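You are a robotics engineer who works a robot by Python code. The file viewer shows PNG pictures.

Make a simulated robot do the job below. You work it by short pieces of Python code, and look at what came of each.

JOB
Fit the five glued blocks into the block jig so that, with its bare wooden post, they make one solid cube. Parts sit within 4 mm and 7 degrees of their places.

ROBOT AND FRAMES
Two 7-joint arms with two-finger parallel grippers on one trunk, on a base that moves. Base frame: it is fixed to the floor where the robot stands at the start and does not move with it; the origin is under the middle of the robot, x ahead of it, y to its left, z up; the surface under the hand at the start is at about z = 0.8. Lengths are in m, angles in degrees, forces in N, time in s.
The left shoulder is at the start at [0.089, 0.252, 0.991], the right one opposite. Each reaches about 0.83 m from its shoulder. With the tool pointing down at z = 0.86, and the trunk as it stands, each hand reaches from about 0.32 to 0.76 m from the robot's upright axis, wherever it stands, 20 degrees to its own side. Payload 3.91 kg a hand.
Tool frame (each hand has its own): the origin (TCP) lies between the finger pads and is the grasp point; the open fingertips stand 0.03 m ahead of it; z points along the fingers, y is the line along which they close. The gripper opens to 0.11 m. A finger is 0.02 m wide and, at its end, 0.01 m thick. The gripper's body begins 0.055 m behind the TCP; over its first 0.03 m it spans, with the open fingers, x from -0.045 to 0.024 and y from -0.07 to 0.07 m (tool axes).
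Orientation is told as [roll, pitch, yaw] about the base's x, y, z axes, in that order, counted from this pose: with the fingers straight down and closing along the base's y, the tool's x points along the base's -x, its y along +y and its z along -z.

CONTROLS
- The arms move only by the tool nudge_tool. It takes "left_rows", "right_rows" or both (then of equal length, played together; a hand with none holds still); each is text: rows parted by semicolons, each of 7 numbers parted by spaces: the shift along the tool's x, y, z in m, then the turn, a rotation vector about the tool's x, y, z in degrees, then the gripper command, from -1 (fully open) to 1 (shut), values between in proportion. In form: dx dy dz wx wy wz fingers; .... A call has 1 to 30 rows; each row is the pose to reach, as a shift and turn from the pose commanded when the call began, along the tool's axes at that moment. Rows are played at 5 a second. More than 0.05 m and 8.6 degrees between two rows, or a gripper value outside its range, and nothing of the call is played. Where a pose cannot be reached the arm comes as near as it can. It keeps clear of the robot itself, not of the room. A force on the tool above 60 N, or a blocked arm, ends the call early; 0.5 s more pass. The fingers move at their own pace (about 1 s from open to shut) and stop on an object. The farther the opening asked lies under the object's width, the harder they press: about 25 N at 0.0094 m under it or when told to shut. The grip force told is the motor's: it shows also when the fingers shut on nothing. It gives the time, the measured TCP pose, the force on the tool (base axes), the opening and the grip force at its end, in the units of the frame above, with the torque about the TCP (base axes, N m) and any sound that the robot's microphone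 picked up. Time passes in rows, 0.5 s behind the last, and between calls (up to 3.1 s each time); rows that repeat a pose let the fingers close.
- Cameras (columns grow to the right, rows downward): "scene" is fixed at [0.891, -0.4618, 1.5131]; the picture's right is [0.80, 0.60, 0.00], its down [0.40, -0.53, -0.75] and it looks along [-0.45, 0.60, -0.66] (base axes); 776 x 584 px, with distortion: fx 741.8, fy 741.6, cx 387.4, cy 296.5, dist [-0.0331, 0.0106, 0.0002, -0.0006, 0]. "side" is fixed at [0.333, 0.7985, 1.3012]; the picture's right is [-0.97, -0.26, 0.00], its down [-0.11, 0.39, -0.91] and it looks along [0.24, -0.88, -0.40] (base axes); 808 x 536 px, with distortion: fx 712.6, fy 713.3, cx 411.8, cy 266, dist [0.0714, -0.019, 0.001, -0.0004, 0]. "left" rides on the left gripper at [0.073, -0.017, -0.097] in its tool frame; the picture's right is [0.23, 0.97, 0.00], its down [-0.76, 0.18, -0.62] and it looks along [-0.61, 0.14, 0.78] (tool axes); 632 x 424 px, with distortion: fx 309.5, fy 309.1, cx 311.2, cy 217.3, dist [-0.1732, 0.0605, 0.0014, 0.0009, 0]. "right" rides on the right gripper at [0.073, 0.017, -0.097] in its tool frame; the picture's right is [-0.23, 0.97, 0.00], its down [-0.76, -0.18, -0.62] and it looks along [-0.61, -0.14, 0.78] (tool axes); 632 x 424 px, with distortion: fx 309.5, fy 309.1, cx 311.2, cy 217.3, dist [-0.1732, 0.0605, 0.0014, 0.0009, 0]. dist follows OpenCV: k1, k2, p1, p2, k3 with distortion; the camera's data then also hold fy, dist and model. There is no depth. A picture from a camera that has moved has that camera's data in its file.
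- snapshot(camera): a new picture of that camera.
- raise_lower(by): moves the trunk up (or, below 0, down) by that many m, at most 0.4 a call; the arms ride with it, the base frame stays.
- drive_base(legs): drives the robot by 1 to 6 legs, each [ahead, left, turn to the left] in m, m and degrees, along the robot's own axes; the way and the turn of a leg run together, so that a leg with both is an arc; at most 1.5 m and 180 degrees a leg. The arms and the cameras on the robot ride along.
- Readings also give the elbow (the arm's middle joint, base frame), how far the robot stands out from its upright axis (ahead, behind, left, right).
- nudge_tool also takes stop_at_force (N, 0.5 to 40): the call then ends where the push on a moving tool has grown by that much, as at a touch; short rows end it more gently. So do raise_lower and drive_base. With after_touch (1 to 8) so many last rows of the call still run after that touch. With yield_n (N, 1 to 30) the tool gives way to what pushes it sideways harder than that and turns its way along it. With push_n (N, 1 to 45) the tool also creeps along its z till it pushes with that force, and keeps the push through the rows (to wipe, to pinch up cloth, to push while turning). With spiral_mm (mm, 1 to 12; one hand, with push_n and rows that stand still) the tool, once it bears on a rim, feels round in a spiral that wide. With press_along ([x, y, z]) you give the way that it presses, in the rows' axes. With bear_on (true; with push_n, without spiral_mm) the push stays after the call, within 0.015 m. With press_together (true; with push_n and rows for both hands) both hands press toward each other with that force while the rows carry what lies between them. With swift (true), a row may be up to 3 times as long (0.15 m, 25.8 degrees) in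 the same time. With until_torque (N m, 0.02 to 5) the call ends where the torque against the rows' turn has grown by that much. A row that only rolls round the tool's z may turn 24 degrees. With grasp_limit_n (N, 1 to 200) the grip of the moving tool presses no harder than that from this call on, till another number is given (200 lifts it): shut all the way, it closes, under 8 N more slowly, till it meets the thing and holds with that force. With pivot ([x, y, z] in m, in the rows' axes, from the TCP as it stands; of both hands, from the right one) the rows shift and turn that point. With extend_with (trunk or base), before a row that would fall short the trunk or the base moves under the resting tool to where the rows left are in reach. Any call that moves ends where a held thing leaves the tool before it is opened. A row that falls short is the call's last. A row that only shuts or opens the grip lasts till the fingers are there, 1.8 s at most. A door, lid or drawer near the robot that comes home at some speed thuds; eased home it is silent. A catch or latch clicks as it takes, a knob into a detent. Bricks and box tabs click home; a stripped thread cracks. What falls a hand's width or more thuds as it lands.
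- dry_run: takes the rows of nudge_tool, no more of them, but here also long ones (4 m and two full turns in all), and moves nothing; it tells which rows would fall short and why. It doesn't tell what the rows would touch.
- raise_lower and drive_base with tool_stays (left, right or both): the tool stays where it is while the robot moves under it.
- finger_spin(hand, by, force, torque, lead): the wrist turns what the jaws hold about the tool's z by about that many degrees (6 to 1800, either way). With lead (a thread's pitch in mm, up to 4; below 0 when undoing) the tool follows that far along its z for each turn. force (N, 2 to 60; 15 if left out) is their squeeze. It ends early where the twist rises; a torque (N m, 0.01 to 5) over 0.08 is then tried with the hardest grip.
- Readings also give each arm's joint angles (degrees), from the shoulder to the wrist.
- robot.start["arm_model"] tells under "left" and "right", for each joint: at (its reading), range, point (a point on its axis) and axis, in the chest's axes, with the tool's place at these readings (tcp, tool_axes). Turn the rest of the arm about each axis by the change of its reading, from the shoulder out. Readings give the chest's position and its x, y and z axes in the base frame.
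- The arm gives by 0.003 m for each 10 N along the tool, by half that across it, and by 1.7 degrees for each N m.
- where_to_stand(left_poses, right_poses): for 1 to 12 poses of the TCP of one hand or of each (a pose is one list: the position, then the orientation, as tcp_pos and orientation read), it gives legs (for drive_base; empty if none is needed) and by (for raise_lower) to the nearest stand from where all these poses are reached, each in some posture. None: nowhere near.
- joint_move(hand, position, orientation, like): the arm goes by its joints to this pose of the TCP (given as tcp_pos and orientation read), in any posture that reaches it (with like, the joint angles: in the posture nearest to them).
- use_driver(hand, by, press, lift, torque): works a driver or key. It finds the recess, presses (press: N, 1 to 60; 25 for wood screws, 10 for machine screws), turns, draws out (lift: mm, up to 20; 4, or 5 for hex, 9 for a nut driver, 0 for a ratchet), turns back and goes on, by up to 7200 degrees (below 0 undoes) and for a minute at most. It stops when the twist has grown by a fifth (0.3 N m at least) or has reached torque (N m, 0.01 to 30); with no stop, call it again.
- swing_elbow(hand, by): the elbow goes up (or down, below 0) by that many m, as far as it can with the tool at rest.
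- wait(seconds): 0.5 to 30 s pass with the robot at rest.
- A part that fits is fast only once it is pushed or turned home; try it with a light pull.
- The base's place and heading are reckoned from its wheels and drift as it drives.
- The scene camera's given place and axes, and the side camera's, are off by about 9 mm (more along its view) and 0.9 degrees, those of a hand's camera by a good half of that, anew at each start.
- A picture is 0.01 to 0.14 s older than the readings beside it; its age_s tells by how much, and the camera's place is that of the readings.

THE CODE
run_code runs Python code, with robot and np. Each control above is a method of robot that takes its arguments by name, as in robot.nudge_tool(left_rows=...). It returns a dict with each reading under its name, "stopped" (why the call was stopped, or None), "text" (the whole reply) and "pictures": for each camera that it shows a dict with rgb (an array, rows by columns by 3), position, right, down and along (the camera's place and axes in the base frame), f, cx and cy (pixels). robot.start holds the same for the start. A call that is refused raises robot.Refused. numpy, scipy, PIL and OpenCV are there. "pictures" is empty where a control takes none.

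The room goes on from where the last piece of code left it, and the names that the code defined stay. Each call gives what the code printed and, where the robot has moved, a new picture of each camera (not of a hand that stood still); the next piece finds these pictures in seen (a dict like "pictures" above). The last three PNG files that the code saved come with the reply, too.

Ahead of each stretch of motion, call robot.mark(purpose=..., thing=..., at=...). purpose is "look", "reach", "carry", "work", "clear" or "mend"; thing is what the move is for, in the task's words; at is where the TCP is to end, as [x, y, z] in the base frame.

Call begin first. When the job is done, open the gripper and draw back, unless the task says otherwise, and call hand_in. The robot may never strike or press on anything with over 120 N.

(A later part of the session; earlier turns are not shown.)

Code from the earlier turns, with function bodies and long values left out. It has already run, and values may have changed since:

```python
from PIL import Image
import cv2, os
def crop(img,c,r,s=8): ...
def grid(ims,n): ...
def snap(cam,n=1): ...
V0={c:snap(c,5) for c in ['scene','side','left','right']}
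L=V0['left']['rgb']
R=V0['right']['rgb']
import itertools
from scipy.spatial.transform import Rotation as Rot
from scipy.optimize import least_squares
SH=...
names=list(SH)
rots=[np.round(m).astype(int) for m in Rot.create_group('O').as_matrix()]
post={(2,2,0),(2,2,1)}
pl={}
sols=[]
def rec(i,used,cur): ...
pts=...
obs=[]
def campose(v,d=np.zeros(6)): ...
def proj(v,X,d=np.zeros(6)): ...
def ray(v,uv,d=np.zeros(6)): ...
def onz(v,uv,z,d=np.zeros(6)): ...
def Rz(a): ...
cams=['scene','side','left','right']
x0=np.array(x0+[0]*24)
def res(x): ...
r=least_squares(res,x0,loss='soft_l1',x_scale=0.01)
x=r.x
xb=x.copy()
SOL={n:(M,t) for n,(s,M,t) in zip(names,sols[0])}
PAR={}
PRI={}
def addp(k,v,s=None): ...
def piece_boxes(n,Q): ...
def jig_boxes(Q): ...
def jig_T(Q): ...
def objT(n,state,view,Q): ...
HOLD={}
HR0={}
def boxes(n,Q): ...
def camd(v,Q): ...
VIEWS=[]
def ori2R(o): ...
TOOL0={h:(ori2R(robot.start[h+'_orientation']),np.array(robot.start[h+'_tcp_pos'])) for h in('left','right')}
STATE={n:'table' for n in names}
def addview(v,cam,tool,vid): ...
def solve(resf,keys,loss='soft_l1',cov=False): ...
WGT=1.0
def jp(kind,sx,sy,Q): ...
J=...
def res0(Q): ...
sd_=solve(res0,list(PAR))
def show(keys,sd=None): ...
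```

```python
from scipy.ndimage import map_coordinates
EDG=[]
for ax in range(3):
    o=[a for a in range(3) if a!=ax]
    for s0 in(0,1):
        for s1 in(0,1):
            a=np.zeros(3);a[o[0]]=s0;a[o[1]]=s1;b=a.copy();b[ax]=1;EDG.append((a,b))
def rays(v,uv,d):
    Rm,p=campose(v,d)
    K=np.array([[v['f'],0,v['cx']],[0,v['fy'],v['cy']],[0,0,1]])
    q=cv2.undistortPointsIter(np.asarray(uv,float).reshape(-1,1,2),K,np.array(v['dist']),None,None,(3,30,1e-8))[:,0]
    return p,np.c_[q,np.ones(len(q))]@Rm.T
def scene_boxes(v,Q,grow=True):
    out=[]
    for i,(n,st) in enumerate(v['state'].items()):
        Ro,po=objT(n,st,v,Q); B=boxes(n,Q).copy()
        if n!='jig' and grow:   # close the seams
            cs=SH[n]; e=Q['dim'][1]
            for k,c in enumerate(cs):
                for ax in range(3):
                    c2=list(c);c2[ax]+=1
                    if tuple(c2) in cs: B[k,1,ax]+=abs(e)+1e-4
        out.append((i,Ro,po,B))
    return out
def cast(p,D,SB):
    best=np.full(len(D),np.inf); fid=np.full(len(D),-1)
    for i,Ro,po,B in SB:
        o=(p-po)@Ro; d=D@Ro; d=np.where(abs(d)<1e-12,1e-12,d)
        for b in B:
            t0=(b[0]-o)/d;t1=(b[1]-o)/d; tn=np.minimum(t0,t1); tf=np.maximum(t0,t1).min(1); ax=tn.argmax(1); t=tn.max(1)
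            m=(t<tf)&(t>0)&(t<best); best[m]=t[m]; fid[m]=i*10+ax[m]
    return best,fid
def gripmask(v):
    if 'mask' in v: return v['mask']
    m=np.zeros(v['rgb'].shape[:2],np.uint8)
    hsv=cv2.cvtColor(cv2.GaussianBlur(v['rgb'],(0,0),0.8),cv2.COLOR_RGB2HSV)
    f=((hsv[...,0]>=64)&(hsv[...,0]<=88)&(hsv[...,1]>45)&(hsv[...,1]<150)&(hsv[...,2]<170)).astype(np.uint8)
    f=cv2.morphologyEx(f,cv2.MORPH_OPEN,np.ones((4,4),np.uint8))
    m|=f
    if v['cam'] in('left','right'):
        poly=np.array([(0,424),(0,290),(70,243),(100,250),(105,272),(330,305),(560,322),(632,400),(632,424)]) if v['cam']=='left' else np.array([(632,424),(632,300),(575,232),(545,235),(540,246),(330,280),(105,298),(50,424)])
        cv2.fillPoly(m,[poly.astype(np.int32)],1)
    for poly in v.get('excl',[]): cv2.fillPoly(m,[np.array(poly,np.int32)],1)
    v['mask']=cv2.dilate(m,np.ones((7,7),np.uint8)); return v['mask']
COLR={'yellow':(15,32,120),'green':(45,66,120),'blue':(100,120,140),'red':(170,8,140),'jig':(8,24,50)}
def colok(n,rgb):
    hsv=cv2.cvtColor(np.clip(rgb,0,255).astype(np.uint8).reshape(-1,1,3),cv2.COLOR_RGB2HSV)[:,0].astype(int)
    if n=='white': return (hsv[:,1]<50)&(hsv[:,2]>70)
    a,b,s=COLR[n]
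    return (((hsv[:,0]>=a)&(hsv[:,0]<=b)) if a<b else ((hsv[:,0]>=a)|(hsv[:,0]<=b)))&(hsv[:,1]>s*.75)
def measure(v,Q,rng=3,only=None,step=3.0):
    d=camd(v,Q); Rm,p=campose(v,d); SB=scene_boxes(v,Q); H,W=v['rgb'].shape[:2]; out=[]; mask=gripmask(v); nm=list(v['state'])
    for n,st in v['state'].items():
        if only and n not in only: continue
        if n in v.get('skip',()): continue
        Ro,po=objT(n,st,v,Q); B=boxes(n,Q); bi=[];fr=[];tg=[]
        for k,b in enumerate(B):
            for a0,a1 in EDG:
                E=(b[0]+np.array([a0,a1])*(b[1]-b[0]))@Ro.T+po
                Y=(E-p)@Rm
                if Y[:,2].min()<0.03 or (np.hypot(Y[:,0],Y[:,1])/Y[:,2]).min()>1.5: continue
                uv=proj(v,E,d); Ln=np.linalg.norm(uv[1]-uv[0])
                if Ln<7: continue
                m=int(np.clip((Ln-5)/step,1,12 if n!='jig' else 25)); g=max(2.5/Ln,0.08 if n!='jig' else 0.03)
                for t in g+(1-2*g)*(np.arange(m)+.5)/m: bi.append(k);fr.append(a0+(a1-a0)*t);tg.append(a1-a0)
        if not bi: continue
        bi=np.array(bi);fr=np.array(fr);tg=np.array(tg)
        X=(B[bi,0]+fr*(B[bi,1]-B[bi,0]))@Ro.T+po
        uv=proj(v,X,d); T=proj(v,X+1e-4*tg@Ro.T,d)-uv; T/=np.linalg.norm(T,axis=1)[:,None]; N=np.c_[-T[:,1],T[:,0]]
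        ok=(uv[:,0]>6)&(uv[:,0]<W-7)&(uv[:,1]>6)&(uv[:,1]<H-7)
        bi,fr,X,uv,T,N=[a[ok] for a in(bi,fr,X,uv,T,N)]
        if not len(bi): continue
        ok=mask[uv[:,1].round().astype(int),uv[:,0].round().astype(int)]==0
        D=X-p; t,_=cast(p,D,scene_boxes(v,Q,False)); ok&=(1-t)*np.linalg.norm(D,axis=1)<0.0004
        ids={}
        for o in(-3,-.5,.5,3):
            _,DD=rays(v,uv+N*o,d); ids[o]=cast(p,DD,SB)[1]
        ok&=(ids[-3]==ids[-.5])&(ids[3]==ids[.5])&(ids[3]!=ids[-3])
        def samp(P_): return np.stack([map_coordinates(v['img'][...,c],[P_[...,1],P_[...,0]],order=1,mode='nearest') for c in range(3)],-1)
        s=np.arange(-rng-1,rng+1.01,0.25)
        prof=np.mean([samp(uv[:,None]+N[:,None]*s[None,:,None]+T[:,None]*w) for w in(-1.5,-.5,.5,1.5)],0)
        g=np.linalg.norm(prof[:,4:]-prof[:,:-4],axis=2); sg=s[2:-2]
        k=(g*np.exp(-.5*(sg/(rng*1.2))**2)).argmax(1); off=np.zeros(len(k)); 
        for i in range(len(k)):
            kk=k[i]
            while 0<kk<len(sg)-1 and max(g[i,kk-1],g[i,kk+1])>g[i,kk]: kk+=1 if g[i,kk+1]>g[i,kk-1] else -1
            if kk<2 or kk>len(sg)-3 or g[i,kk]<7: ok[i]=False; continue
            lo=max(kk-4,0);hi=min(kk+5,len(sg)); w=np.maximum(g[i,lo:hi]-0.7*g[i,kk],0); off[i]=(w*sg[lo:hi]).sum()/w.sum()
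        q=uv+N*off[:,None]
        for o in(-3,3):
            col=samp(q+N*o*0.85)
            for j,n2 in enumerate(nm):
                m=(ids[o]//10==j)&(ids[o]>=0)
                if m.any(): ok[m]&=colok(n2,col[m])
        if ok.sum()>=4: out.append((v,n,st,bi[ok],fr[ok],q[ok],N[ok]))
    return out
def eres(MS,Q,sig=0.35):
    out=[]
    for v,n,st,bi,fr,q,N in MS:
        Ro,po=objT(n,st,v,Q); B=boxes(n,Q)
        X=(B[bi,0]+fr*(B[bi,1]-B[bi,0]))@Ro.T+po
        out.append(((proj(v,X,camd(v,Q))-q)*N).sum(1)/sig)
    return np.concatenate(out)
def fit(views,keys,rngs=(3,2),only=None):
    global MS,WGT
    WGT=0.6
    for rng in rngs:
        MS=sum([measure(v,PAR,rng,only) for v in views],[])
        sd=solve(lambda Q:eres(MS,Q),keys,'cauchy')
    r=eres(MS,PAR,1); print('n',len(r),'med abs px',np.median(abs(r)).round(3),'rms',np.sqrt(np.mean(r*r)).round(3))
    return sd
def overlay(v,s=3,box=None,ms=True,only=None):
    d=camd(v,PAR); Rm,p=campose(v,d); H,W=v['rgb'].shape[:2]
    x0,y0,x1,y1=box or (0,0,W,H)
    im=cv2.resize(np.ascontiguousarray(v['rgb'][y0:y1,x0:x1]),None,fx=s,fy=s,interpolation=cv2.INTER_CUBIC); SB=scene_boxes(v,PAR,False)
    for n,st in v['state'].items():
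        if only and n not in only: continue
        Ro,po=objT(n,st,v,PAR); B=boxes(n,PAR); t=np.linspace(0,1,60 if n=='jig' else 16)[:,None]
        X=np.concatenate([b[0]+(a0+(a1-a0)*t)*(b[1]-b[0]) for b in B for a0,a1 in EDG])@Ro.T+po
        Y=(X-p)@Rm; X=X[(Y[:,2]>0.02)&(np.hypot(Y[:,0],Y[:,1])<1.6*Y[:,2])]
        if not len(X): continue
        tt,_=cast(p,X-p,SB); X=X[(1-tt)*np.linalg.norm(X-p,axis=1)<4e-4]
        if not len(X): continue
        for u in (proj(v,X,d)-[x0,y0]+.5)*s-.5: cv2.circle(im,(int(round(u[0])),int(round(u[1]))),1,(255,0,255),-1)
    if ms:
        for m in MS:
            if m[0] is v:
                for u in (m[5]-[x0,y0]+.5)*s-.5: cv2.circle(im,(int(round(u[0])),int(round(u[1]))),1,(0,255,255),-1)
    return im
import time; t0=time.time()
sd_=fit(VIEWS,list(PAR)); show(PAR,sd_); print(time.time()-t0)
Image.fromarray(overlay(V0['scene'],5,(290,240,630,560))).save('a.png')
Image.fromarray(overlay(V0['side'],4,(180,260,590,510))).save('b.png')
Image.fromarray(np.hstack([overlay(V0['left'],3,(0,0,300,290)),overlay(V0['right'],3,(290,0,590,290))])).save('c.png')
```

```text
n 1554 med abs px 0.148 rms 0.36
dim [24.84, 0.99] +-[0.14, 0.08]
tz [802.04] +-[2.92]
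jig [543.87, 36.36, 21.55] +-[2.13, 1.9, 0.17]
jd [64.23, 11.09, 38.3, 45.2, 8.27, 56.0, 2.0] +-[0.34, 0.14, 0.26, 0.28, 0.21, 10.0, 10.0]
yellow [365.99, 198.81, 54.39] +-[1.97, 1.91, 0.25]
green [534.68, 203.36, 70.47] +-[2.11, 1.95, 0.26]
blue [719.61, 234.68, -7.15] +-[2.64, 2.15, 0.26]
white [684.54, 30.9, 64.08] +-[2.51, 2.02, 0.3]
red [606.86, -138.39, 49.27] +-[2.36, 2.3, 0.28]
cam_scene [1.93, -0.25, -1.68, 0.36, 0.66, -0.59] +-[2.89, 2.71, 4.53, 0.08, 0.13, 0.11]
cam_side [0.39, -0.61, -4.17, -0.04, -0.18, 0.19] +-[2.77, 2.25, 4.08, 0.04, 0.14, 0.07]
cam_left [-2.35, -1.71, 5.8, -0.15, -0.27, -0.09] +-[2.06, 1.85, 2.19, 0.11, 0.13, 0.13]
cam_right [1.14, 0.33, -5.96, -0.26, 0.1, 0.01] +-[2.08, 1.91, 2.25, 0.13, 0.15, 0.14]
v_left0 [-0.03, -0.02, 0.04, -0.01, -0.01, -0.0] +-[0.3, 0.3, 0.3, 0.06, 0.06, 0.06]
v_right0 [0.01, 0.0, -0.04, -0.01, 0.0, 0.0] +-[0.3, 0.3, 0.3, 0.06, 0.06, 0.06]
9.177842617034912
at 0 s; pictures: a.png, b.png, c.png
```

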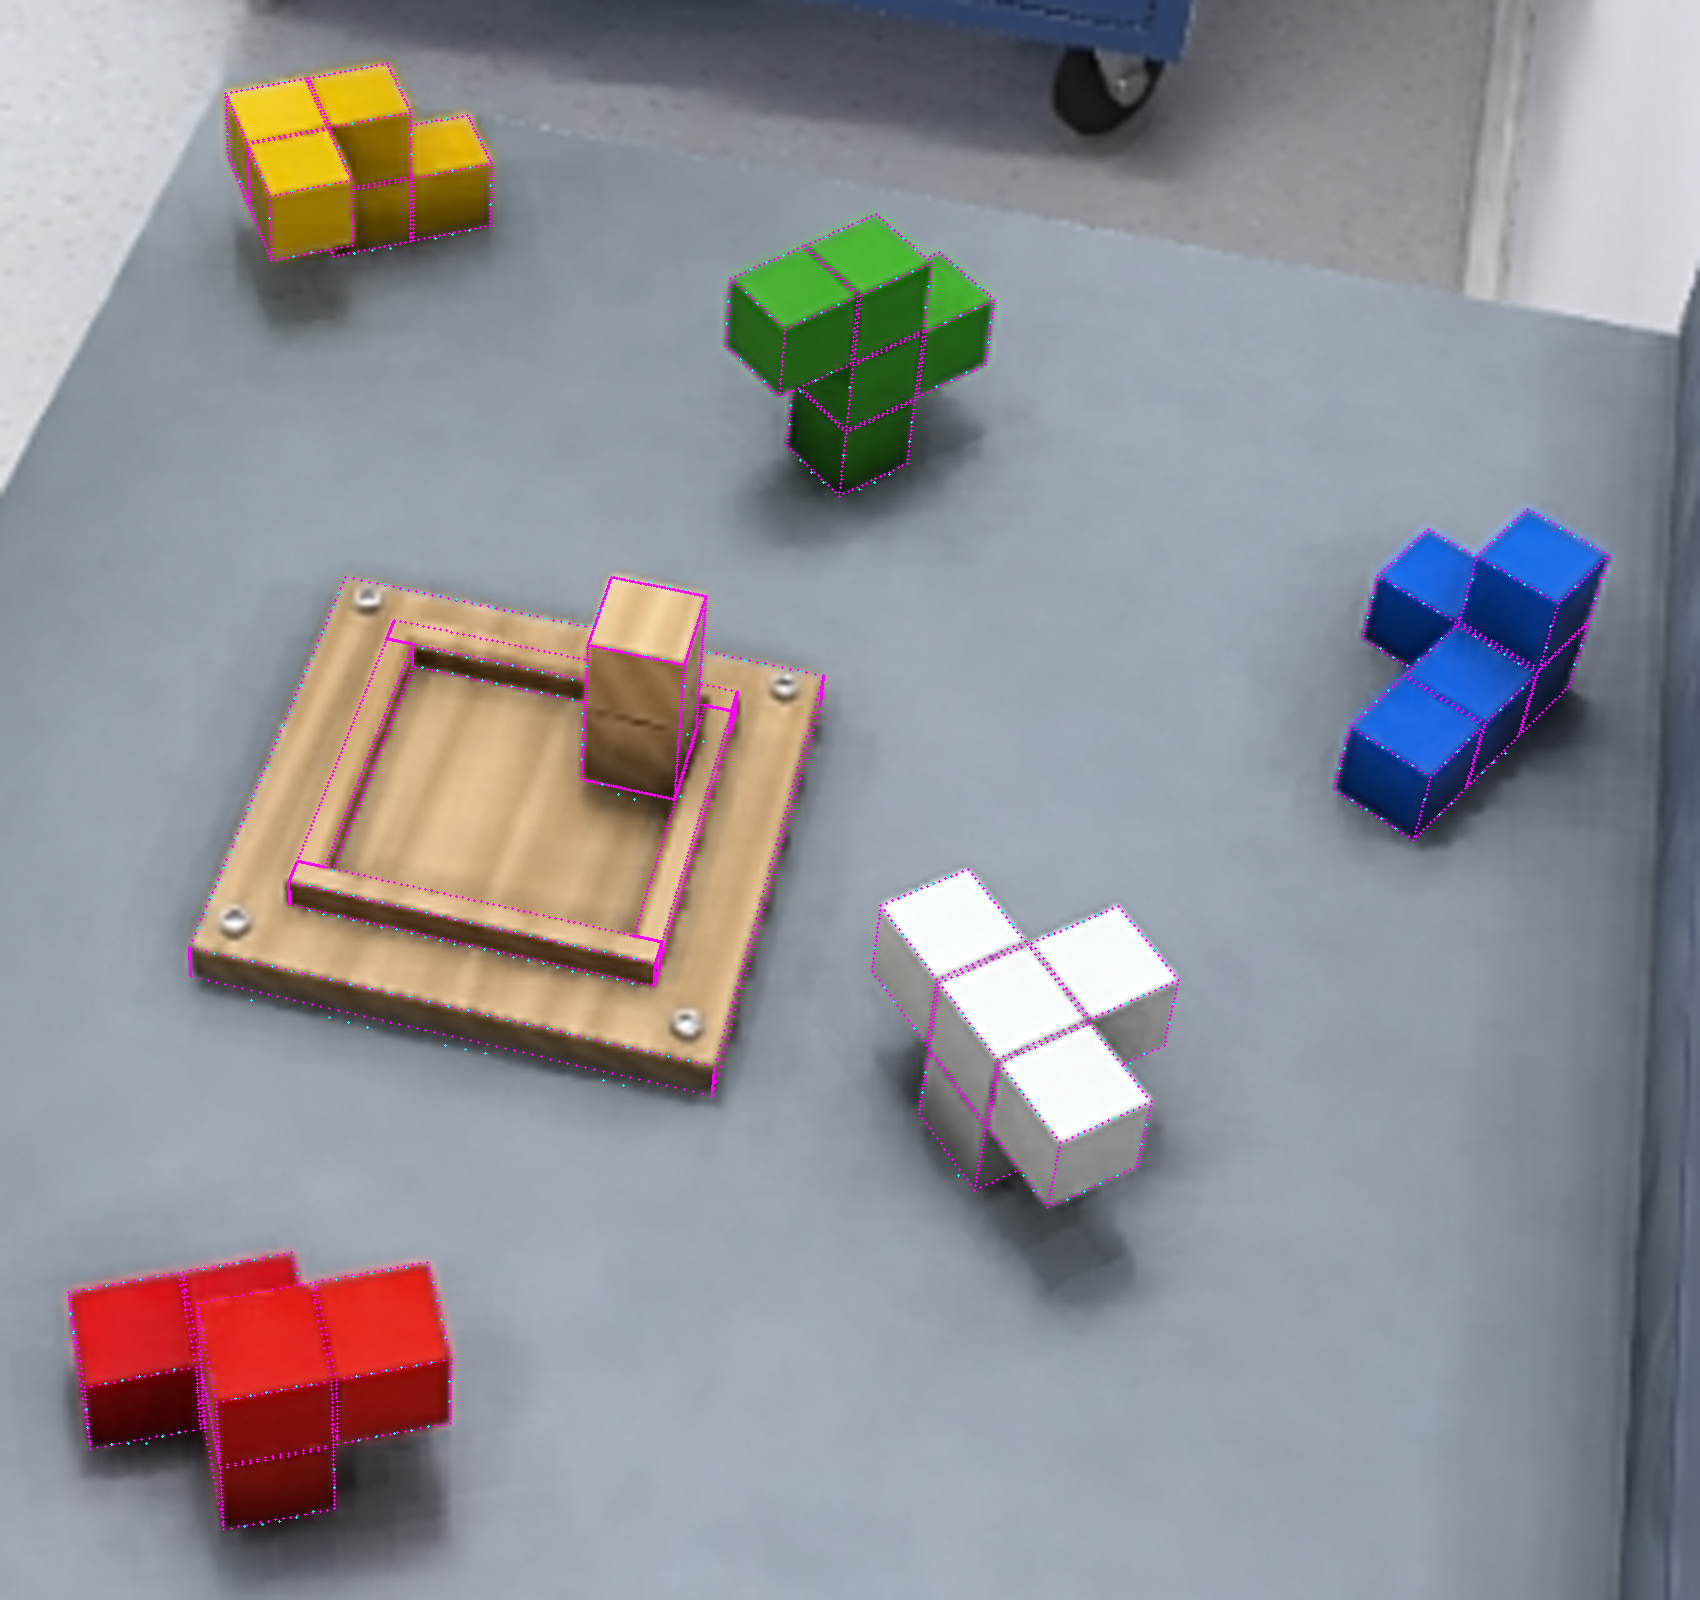

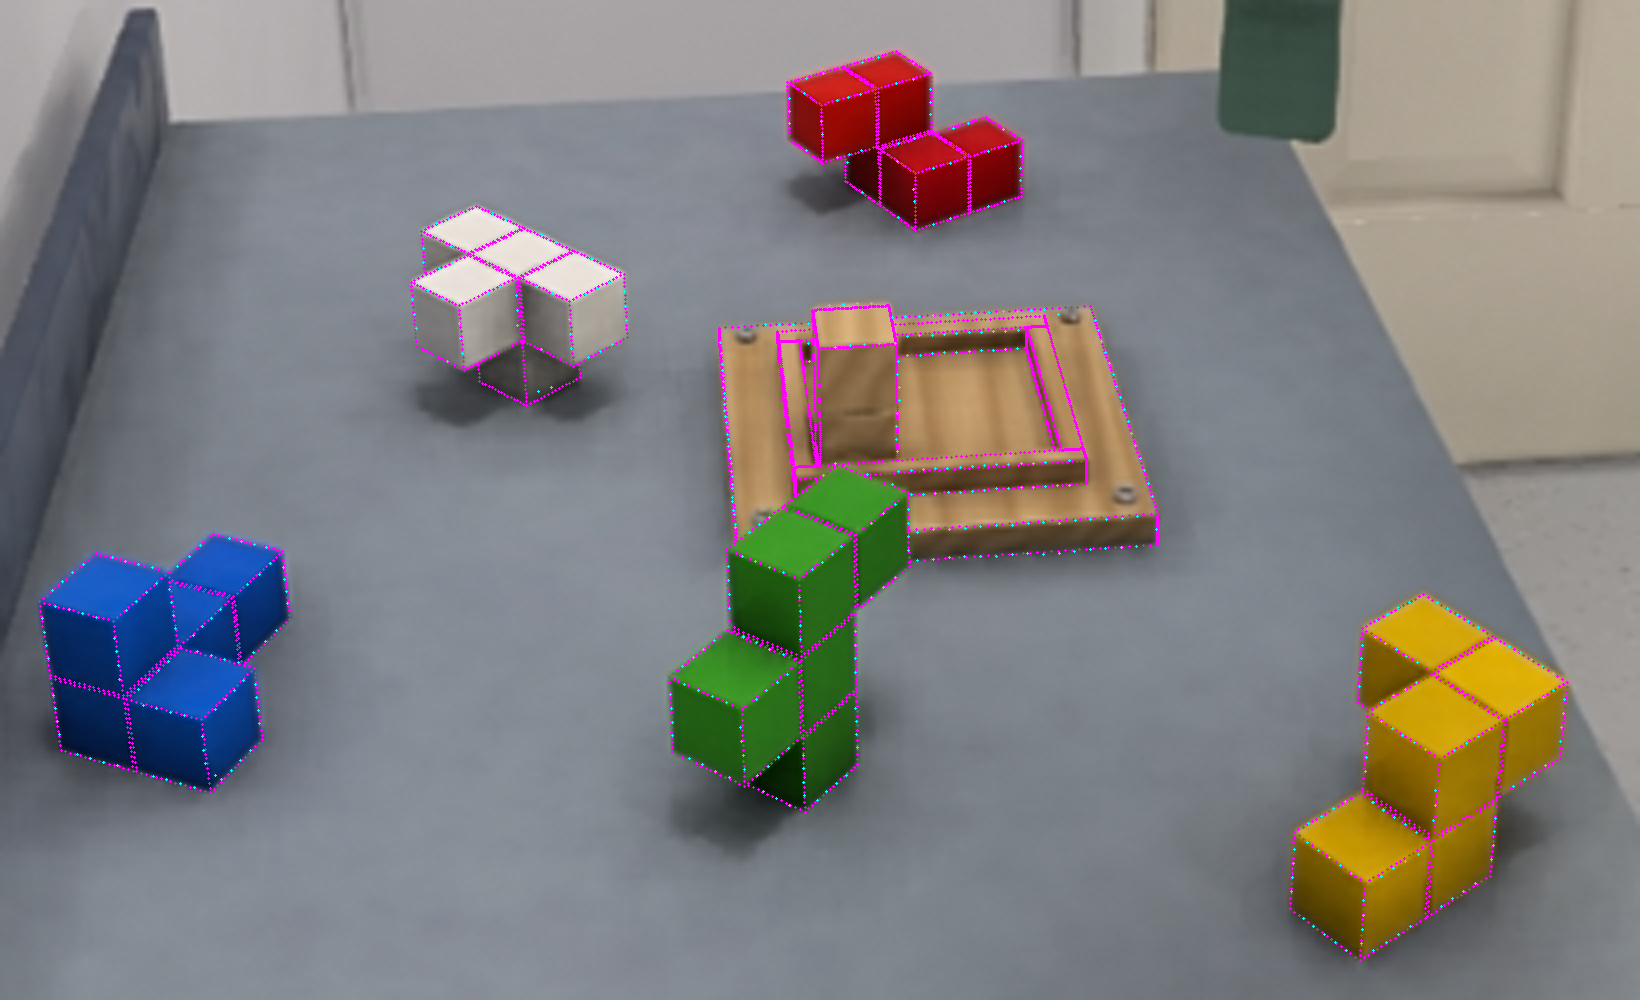

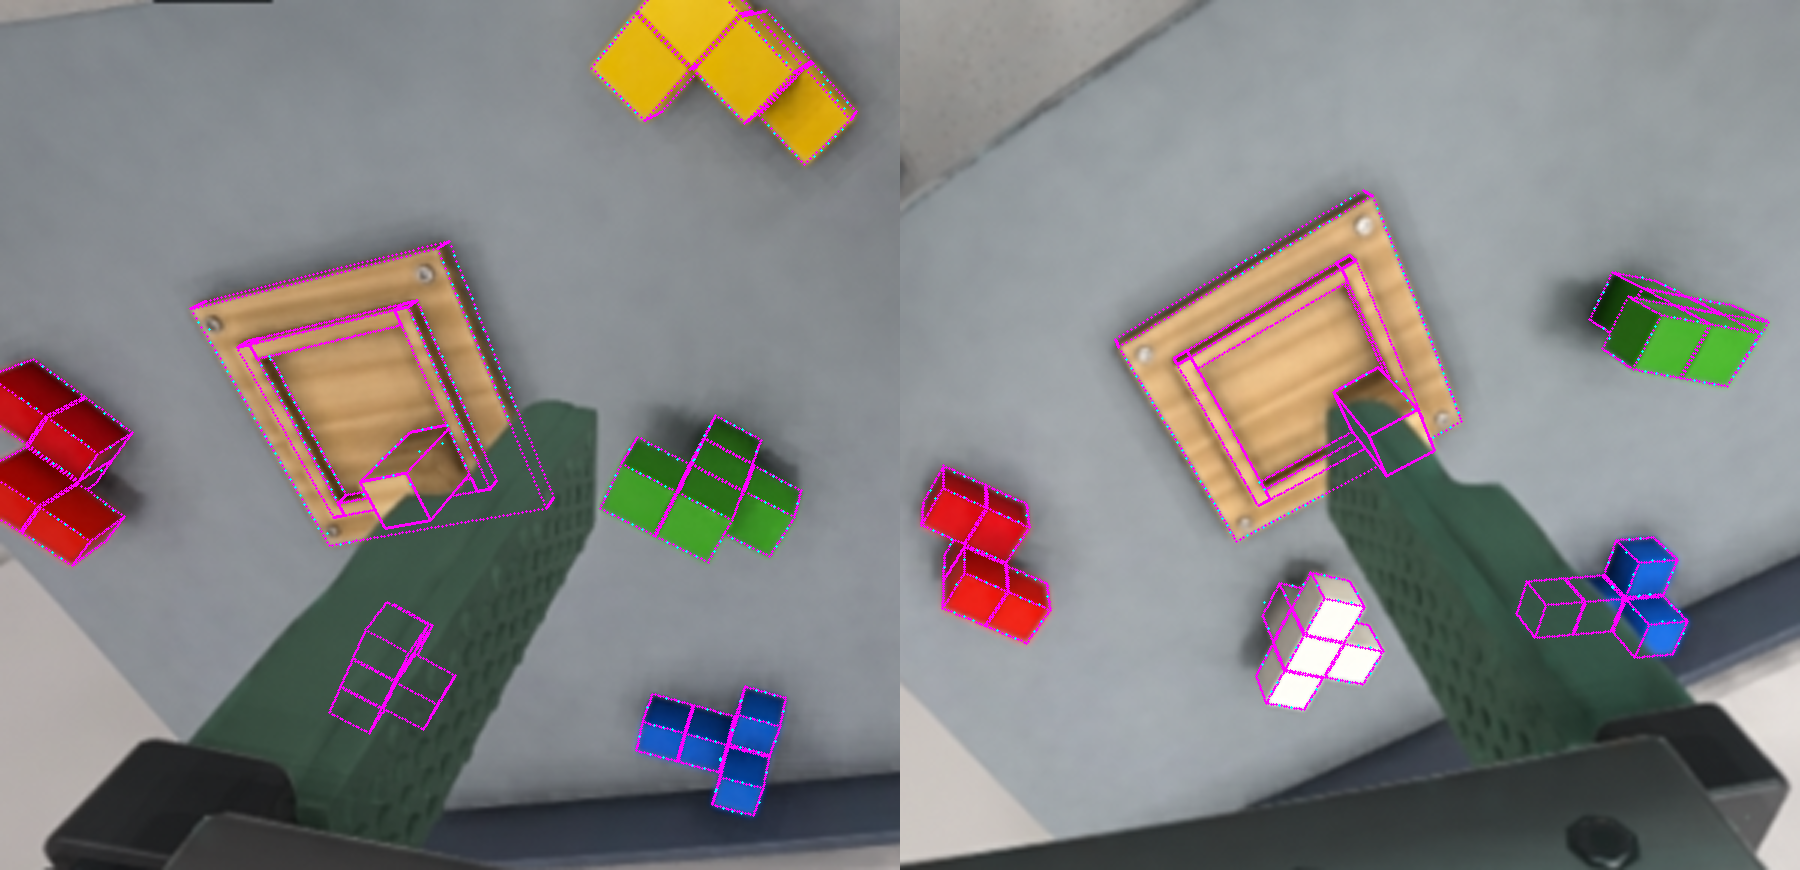

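```python
def Rtool(yaw): return Rz(np.radians(yaw))@np.diag([-1.,1,-1])
CMD={h:(TOOL0[h][0].copy(),TOOL0[h][1].copy()) for h in('left','right')}
GR={'left':-1.,'right':-1.}
LAST=robot.start
def gw(w): return float(np.clip(1-2*w/0.11,-1,1))
def rowstr(h,poses,base=None):
    R0,p0=base or CMD[h]
    return '; '.join(' '.join(f'{x:.5f}' for x in [*(R0.T@(p-p0)),*Rot.from_matrix(R0.T@R_).as_rotvec(degrees=True),g]) for R_,p,g in poses)
def yawof(R_): return np.degrees(np.arctan2(-R_[1,0],-R_[0,0]))
def meas(h,r=None):
    r=r or LAST; return ori2R(r[h+'_orientation']),np.array(r[h+'_tcp_pos'])
phi=np.degrees(PAR['jig'][2])
# grasp point in block cells (x,y,top layer), hand, place yaw
GP={'blue':((0,0,1),'left',-90),'red':((0,0,1),'right',0),'yellow':((-.5,0,1),'left',90),'green':((-.5,0,2),'left',0),'white':((0,0,1),'right',-90)}
def gposes(n,gp=None):
    c,h,k=gp or GP[n]; p,e=PAR['dim']; loc=np.array([c[0]*p,c[1]*p,c[2]*p+p-e+0.010])
    Ro,po=objT(n,'table',None,PAR); Rj,pj=jig_T(PAR); M,t=SOL[n]
    tgt=np.degrees(PAR['jig'][2]+np.arctan2(M[1,0],M[0,0])); dl=(tgt-np.degrees(PAR[n][2])+180)%360-180
    yp=np.degrees(PAR['jig'][2])+k
    return (po+Ro@loc,yp-dl),(pj+Rj@((np.array(t)-[1,1,0])*p+M@loc),yp)
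def dry(h,wps):
    poses=[];y0=yawof(CMD[h][0]);p0=CMD[h][1]
    for p,y in wps:
        m=int(abs(y-y0)//60)+1
        for i in range(1,m+1): poses.append((Rtool(y0+(y-y0)*i/m),p0+(p-p0)*i/m,0))
        p0,y0=p,y
    r=robot.dry_run(**{h+'_rows':rowstr(h,poses)}); return r['text']
up=np.array([0,0,.07])
for n,gp in list(GP.items())+[('blue',((0,0,1),'left',0)),('red',((.5,0,1),'right',-90)),('yellow',((-1,-.5,1),'left',0)),('white',((0,0,1),'left',-90))]:
    a,b=gposes(n,gp); print(n,gp,a[0].round(4),round(a[1],1),b[0].round(4),round(b[1],1))
    print('   ',dry(gp[1],[(a[0]+up,a[1]),a,(a[0]+up,a[1]),(b[0]+up,b[1]),b]))
```

```text
blue ((0, 0, 1), 'left', -90) [0.7196 0.2347 0.8607] -7.2 [0.5761 0.0224 0.8718] -68.5
    left hand would fall short: row 1, 2, 3, 4, 5, 6 (row 1: joint 2 at its end (1 is at the shoulder); short by 0.116 m and 3.0 degrees; another posture of the arm reaches the last pose; with extend_with the robot looks for a place from which the rows are in reach)
red ((0, 0, 1), 'right', 0) [ 0.6069 -0.1384  0.8607] 49.3 [0.5439 0.0364 0.8718] 21.5
    right hand would fall short: row 1, 2, 3 (row 1: joint 7 at its end (1 is at the shoulder); short by 0.011 m and 2.0 degrees; another posture of the arm reaches the last pose; with extend_with the robot looks for a place from which the rows are in reach)
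yellow ((-0.5, 0, 1), 'left', 90) [0.3588 0.1887 0.8607] -35.6 [0.5645 0.0178 0.8967] 111.5
    left hand would fall short: row 5, 6, 7 (row 5: joint 2 at its end (1 is at the shoulder); short by 0.061 m and 33.0 degrees; another posture of the arm reaches the last pose; with extend_with the robot looks for a place from which the rows are in reach)
green ((-0.5, 0, 2), 'left', 0) [0.5305 0.1916 0.8856] -19.5 [0.5253 0.0157 0.8967] 21.5
    left hand would fall short: row 4, 5 (row 4: joint 2 at its end (1 is at the shoulder); short by 0.139 m and 32.0 degrees; another posture of the arm reaches the last pose; with extend_with the robot looks for a place from which the rows are in reach)
white ((0, 0, 1), 'right', -90) [0.6845 0.0309 0.8607] 64.1 [0.5347 0.0595 0.8967] -68.5
    right hand would fall short: row 2, 3, 4, 5, 6 (row 2: joint 7 at its end (1 is at the shoulder); short by 0.099 m and 18.0 degrees; another posture of the arm reaches the last pose; with extend_with the robot looks for a place from which the rows are in reach)
blue ((0, 0, 1), 'left', 0) [0.7196 0.2347 0.8607] 82.8 [0.5761 0.0224 0.8718] 21.5
    left hand would fall short: row 2, 3, 4, 5, 6, 7 (row 2: joint 2 at its end (1 is at the shoulder); short by 0.116 m and 26.0 degrees; another posture of the arm reaches the last pose; with extend_with the robot looks for a place from which the rows are in reach)
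red ((0.5, 0, 1), 'right', -90) [ 0.615  -0.129   0.8607] -40.7 [0.5554 0.0409 0.8718] -68.5
    every row is in reach
yellow ((-1, -0.5, 1), 'left', 0) [0.3616 0.1714 0.8607] -125.6 [0.5715 0.0339 0.8967] 21.5
    left hand would fall short: row 7, 8, 9 (row 7: joint 2 at its end (1 is at the shoulder); short by 0.063 m and 37.0 degrees; another posture of the arm reaches the last pose; with extend_with the robot looks for a place from which the rows are in reach)
white ((0, 0, 1), 'left', -90) [0.6845 0.0309 0.8607] 64.1 [0.5347 0.0595 0.8967] -68.5
    left hand would fall short: row 1, 2, 3, 4, 5, 6, 7, 8 (row 1: joint 2 at its end (1 is at the shoulder); short by 0.026 m and 4.0 degrees; another posture of the arm reaches the last pose; with extend_with the robot looks for a place from which the rows are in reach)
at 0 s; pictures: scene, side
```

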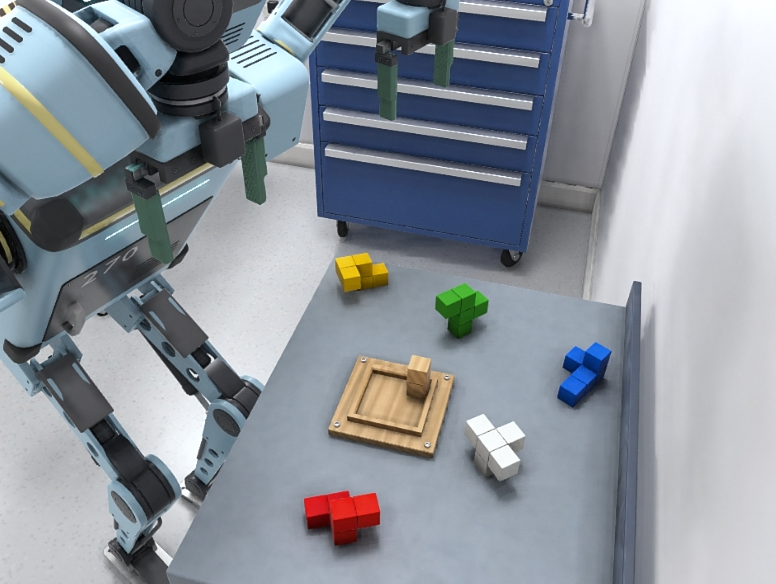

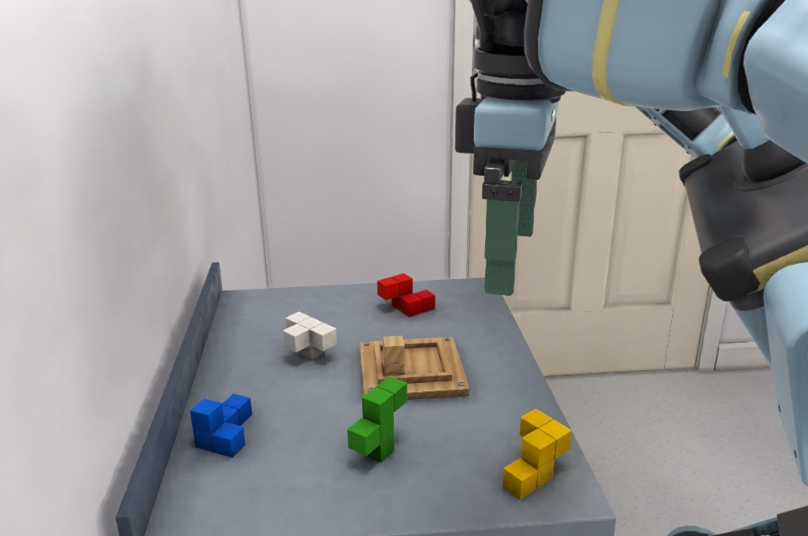

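```python
AM=robot.start['arm_model']
print(robot.start['chest axes'])
def chest(r=None):
    r=r or LAST; return np.array(r['chest axes']).T,np.array(r['chest position'])
def fk(h,q,ch=None,pts_=False):
    m=AM[h]; Rc,pc=ch or chest(); Rr=np.eye(3);t=np.zeros(3);P_=[]
    for i in range(7):
        a=np.array(m['axis'][i]);a=a/np.linalg.norm(a);o=np.array(m['point'][i])
        P_.append(Rc@(Rr@o+t)+pc)
        Ri=Rot.from_rotvec(a*np.radians(q[i]-m['at'][i])).as_matrix()
        t=t+Rr@(o-Ri@o);Rr=Rr@Ri
    out=(Rc@Rr@np.array(m['tool_axes']).T,Rc@(Rr@np.array(m['tcp'])+t)+pc)
    return out+(np.array(P_),) if pts_ else out
for h in('left','right'):
    R_,p_,PP=fk(h,AM[h]['at'],pts_=True); print(h,R_.round(3).tolist(),p_.round(4),PP[3].round(3))
def ik(h,p,yaw,q0,w=0.002,ch=None,qref=None):
    rg=np.array(AM[h]['range']); Rt=Rtool(yaw); mid=rg.mean(1); half=(rg[:,1]-rg[:,0])/2
    def f(q):
        R_,p_=fk(h,q,ch); return np.r_[(p_-p)*10,Rot.from_matrix(Rt.T@R_).as_rotvec()*2,w*(((q-mid)/half)**3*5 if qref is None else (q-qref)/30)]
    r=least_squares(f,np.clip(q0,rg[:,0]+.1,rg[:,1]-.1),bounds=(rg[:,0],rg[:,1]),x_scale=30,max_nfev=60)
    return r.x,np.linalg.norm(r.fun[:6])
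rs=np.random.RandomState(0)
for n in ['blue','red']:
    a,b=gposes(n); h=GP[n][1]; rg=np.array(AM[h]['range']); found=[]
    for i in range(30):
        q,e=ik(h,a[0]+[0,0,.045],a[1],rs.uniform(rg[:,0],rg[:,1]))
        if e<0.005 and not any(abs(q-f).max()<15 for f in found): found.append(q); print(n,q.round(0),fk(h,q,pts_=True)[2][3].round(3))
```

```text
[[0.8068, 0.0, -0.5908], [0.0, 1.0, 0.0], [0.5908, 0.0, 0.8068]]
left [[-1.0, -0.001, 0.001], [-0.001, 1.0, 0.0], [-0.001, 0.0, -1.0]] [0.3941 0.2766 1.106 ] [0.172 0.478 1.223]
right [[-1.0, 0.001, -0.0], [0.001, 1.0, 0.001], [0.0, 0.001, -1.0]] [ 0.4188 -0.0999  1.1271] [ 0.347 -0.362  1.171]
blue [137. -12.  96.  21.  83.  98. 164.] [0.415 0.215 1.048]
blue [ 134.    8.  -83.   21.   85. -101.    5.] [0.418 0.272 1.042]
blue [ 133.  -11.   75.   21.  -77. -102.  -16.] [0.417 0.216 1.038]
blue [ 128.    4.  -36.   21.   38. -108.    1.] [0.421 0.26  1.023]
red [139.  24. -91.  76. 100. -96.   3.] [ 0.397 -0.361  1.057]
red [ 161.   16. -132.   76.  -48.   74.  172.] [ 0.366 -0.32   1.163]
at 0 s; pictures: none, as the robot has not moved
```

```python
def trace(h,q,wps,p0,y0,lab=None):
    for i,(p,y) in enumerate(wps):
        m=int(max(abs(y-y0)/25,np.linalg.norm(p-p0)/0.08))+1; emax=0
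        for k in range(1,m+1):
            q,e=ik(h,p0+(p-p0)*k/m,y0+(y-y0)*k/m,q); emax=max(emax,e)
        print('  ',lab[i] if lab else i,round(y),q.round(0),'elbow',fk(h,q,pts_=True)[2][3].round(2),'err',round(emax,3)); p0,y0=p,y
seq=[];lab=[]
for n,gp in [('blue',None),('yellow',None),('green',None),('yellow',((-1,-.5,1),'left',0)),('white',((0,0,1),'left',-90))]:
    a,b=gposes(n,gp); seq+=[a,(b[0]+up,b[1]),b]; lab+=[n+' pick',n+' over',n+' place']
print('left');trace('left',np.array([134,8,-83,21,85,-101,5.]),seq,*seq[0],lab)
print('left b');trace('left',np.array([133,-11,75,21,-77,-102,-16.]),seq[:9],*seq[0],lab)
seq=[];lab=[]
for n,gp in [('red',((.5,0,1),'right',-90)),('white',None),('white',((0,0,1),'right',-270))]:
    a,b=gposes(n,gp); seq+=[a,(b[0]+up,b[1]),b]; lab+=[n+' pick',n+' over',n+' place']
print('right');trace('right',np.array(AM['right']['at']),seq,TOOL0['right'][1],0,lab)
# backsplash position
for uv in [(640,283),(635,583)]: print(onz(V0['scene'],uv,0.86,camd(V0['scene'],PAR)).round(3))
for uv in [(624,306),(615,583)]: print(onz(V0['scene'],uv,0.802,camd(V0['scene'],PAR)).round(3))
for tp in [(0.5,0.26,1.06),(0.62,0.245,1.0)]:
    q,e=ik('left',np.array(tp),-5,np.array([140,20,-83,60,85,-101,5.])); print(tp,q.round(0),e)
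    q0=np.array(AM['left']['at'])
    for s in np.linspace(0,1,9):
        R_,p_,PP=fk('left',q0+(q-q0)*s,pts_=True); print('   ',p_.round(2),R_[:,2].round(2),PP[3].round(2))
```

```text
left
   blue pick -7 [130.  12. -85.  29.  87. -96.  10.] elbow [0.42 0.29 1.02] err 0.0
   blue over -68 [142.   9. -90.  70. 104. -98.  -6.] elbow [0.41 0.28 1.08] err 0.0
   blue place -68 [135.  11. -91.  75.  99. -93.  -4.] elbow [0.42 0.29 1.04] err 0.0
   yellow pick -36 [135.  51. -86. 138. 102. -93.  52.] elbow [0.32 0.49 1.03] err 0.0
   yellow over 112 [ 152.    8. -102.   71.  117.  -92.  172.] elbow [0.39 0.27 1.13] err 0.0
   yellow place 112 [ 153.    8. -113.   77.  121.  -79.  172.] elbow [0.39 0.27 1.13] err 0.0
   green pick -20 [137.  40. -90. 101.  99. -95.  42.] elbow [0.36 0.44 1.04] err 0.0
   green over 22 [145.  12. -88.  82. 108. -99.  93.] elbow [0.4  0.29 1.1 ] err 0.0
   green place 22 [139.  13. -90.  87. 102. -93.  95.] elbow [0.41 0.3  1.06] err 0.0
   yellow pick -126 [135.  47. -86. 137. 102. -93. -36.] elbow [0.33 0.48 1.03] err 0.0
   yellow over 22 [ 145.   11.  -89.   71.  106. -100.   83.] elbow [0.4  0.29 1.1 ] err 0.0
   yellow place 22 [138.  13. -91.  77. 101. -94.  86.] elbow [0.41 0.3  1.06] err 0.0
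   white pick 64 [131.  -9. -84.  23.  86. -96.  97.] elbow [0.41 0.17 1.02] err 0.0
   white over -68 [145.  18. -88.  85. 107. -99.  -0.] elbow [0.4  0.33 1.1 ] err 0.0
   white place -68 [139.  20. -90.  90. 102. -94.   2.] elbow [0.4  0.34 1.06] err 0.0
left b
   blue pick -7 [128. -15.  74.  29. -76. -99. -20.] elbow [0.42 0.19 1.01] err 0.0
   blue over -68 [ 141.  -23.  -90.    2.   97. -115.  -42.] elbow [0.37 0.1  1.07] err 0.623
   blue place -68 [ 133.  -23.  -90.    3.   94. -110.  -42.] elbow [0.38 0.1  1.03] err 0.716
   yellow pick -36 [135.  51. -86. 138. 102. -93.  52.] elbow [0.32 0.49 1.03] err 1.219
   yellow over 112 [ 152.    8. -102.   71.  117.  -92.  172.] elbow [0.39 0.27 1.13] err 0.0
   yellow place 112 [ 153.    8. -113.   77.  121.  -79.  172.] elbow [0.39 0.27 1.13] err 0.0
   green pick -20 [137.  40. -90. 101.  99. -95.  42.] elbow [0.36 0.44 1.04] err 0.0
   green over 22 [145.  12. -88.  82. 108. -99.  93.] elbow [0.4  0.29 1.1 ] err 0.0
   green place 22 [139.  13. -90.  87. 102. -93.  95.] elbow [0.41 0.3  1.06] err 0.0
right
   red pick -41 [136.  23. -95.  75. -81.  91. -87.] elbow [ 0.4  -0.35  1.04] err 0.0
   red over -68 [144.   1. -92.  66. -72.  95. -46.] elbow [ 0.41 -0.23  1.09] err 0.0
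   red place -68 [138.   2. -94.  71. -78.  90. -43.] elbow [ 0.42 -0.23  1.05] err 0.0
   white pick 64 [ 134.    0.  -95.   59.  -90.   82. -172.] elbow [ 0.42 -0.22  1.04] err 0.745
   white over -68 [147.  -1. -91.  66. -70.  97. -43.] elbow [ 0.4  -0.21  1.11] err 0.179
   white place -68 [140.   0. -93.  72. -76.  92. -40.] elbow [ 0.41 -0.22  1.07] err 0.0
   white pick -116 [132. -20. -92.  11. -85.  92. -33.] elbow [ 0.39 -0.11  1.02] err 0.142
   white over -248 [148.  -1. -93.  66. -68.  96. 137.] elbow [ 0.4  -0.21  1.12] err 0.009
   white place -248 [142.   0. -95.  72. -74.  90. 140.] elbow [ 0.41 -0.22  1.08] err 0.0
[0.712 0.384 0.86 ]
[ 0.882 -0.04   0.86 ]
[0.698 0.394 0.802]
[ 0.864 -0.015  0.802]
(0.5, 0.26, 1.06) [ 156.   45.  -86.   92.  113. -113.   48.] 6.959561705860257e-05
    [0.39 0.28 1.11] [ 0.  0. -1.] [0.17 0.48 1.22]
    [0.38 0.37 1.12] [ 0.1  -0.11 -0.99] [0.11 0.52 1.18]
    [0.36 0.44 1.1 ] [ 0.16 -0.26 -0.95] [0.08 0.56 1.12]
    [0.37 0.47 1.05] [ 0.17 -0.41 -0.9 ] [0.08 0.58 1.06]
    [0.4  0.47 1.02] [ 0.12 -0.52 -0.85] [0.12 0.59 1.  ]
    [0.43 0.42 1.  ] [ 0.04 -0.55 -0.83] [0.18 0.57 0.98]
    [0.47 0.36 1.  ] [-0.05 -0.47 -0.88] [0.24 0.55 1.  ]
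    [0.49 0.3  1.03] [-0.07 -0.28 -0.96] [0.29 0.51 1.05]
    [0.5  0.26 1.06] [ 0. -0. -1.] [0.31 0.47 1.12]
(0.62, 0.245, 1.0) [ 148.   31.  -92.   67.  104. -105.   32.] 5.2057921206307525e-05
    [0.39 0.28 1.11] [ 0.  0. -1.] [0.17 0.48 1.22]
    [0.39 0.39 1.12] [ 0.12 -0.16 -0.98] [0.11 0.53 1.17]
    [0.39 0.48 1.08] [ 0.21 -0.33 -0.92] [0.09 0.57 1.1 ]
    [0.41 0.51 1.02] [ 0.22 -0.49 -0.84] [0.1  0.58 1.03]
    [0.45 0.5  0.96] [ 0.16 -0.61 -0.78] [0.15 0.58 0.97]
    [0.51 0.44 0.93] [ 0.04 -0.64 -0.77] [0.22 0.56 0.95]
    [0.56 0.36 0.93] [-0.07 -0.55 -0.83] [0.29 0.52 0.97]
    [0.6  0.29 0.95] [-0.1  -0.33 -0.94] [0.35 0.46 1.03]
    [0.62 0.24 1.  ] [ 0. -0. -1.] [0.37 0.4  1.1 ]
at 0 s; pictures: none, as the robot has not moved
```

```python
Image.fromarray(np.hstack([crop(V0['scene']['rgb'],(600,270),90,5),crop(V0['left']['rgb'],(340,190),112,4)[:896].repeat(1,0)[np.r_[0:896,892:896]]])).save('a.png')
Image.fromarray(np.hstack([crop(V0['side']['rgb'],(215,290),50,8),crop(V0['side']['rgb'],(140,500),50,8)])).save('b.png')
```

```text
at 0 s; pictures: a.png, b.png
```

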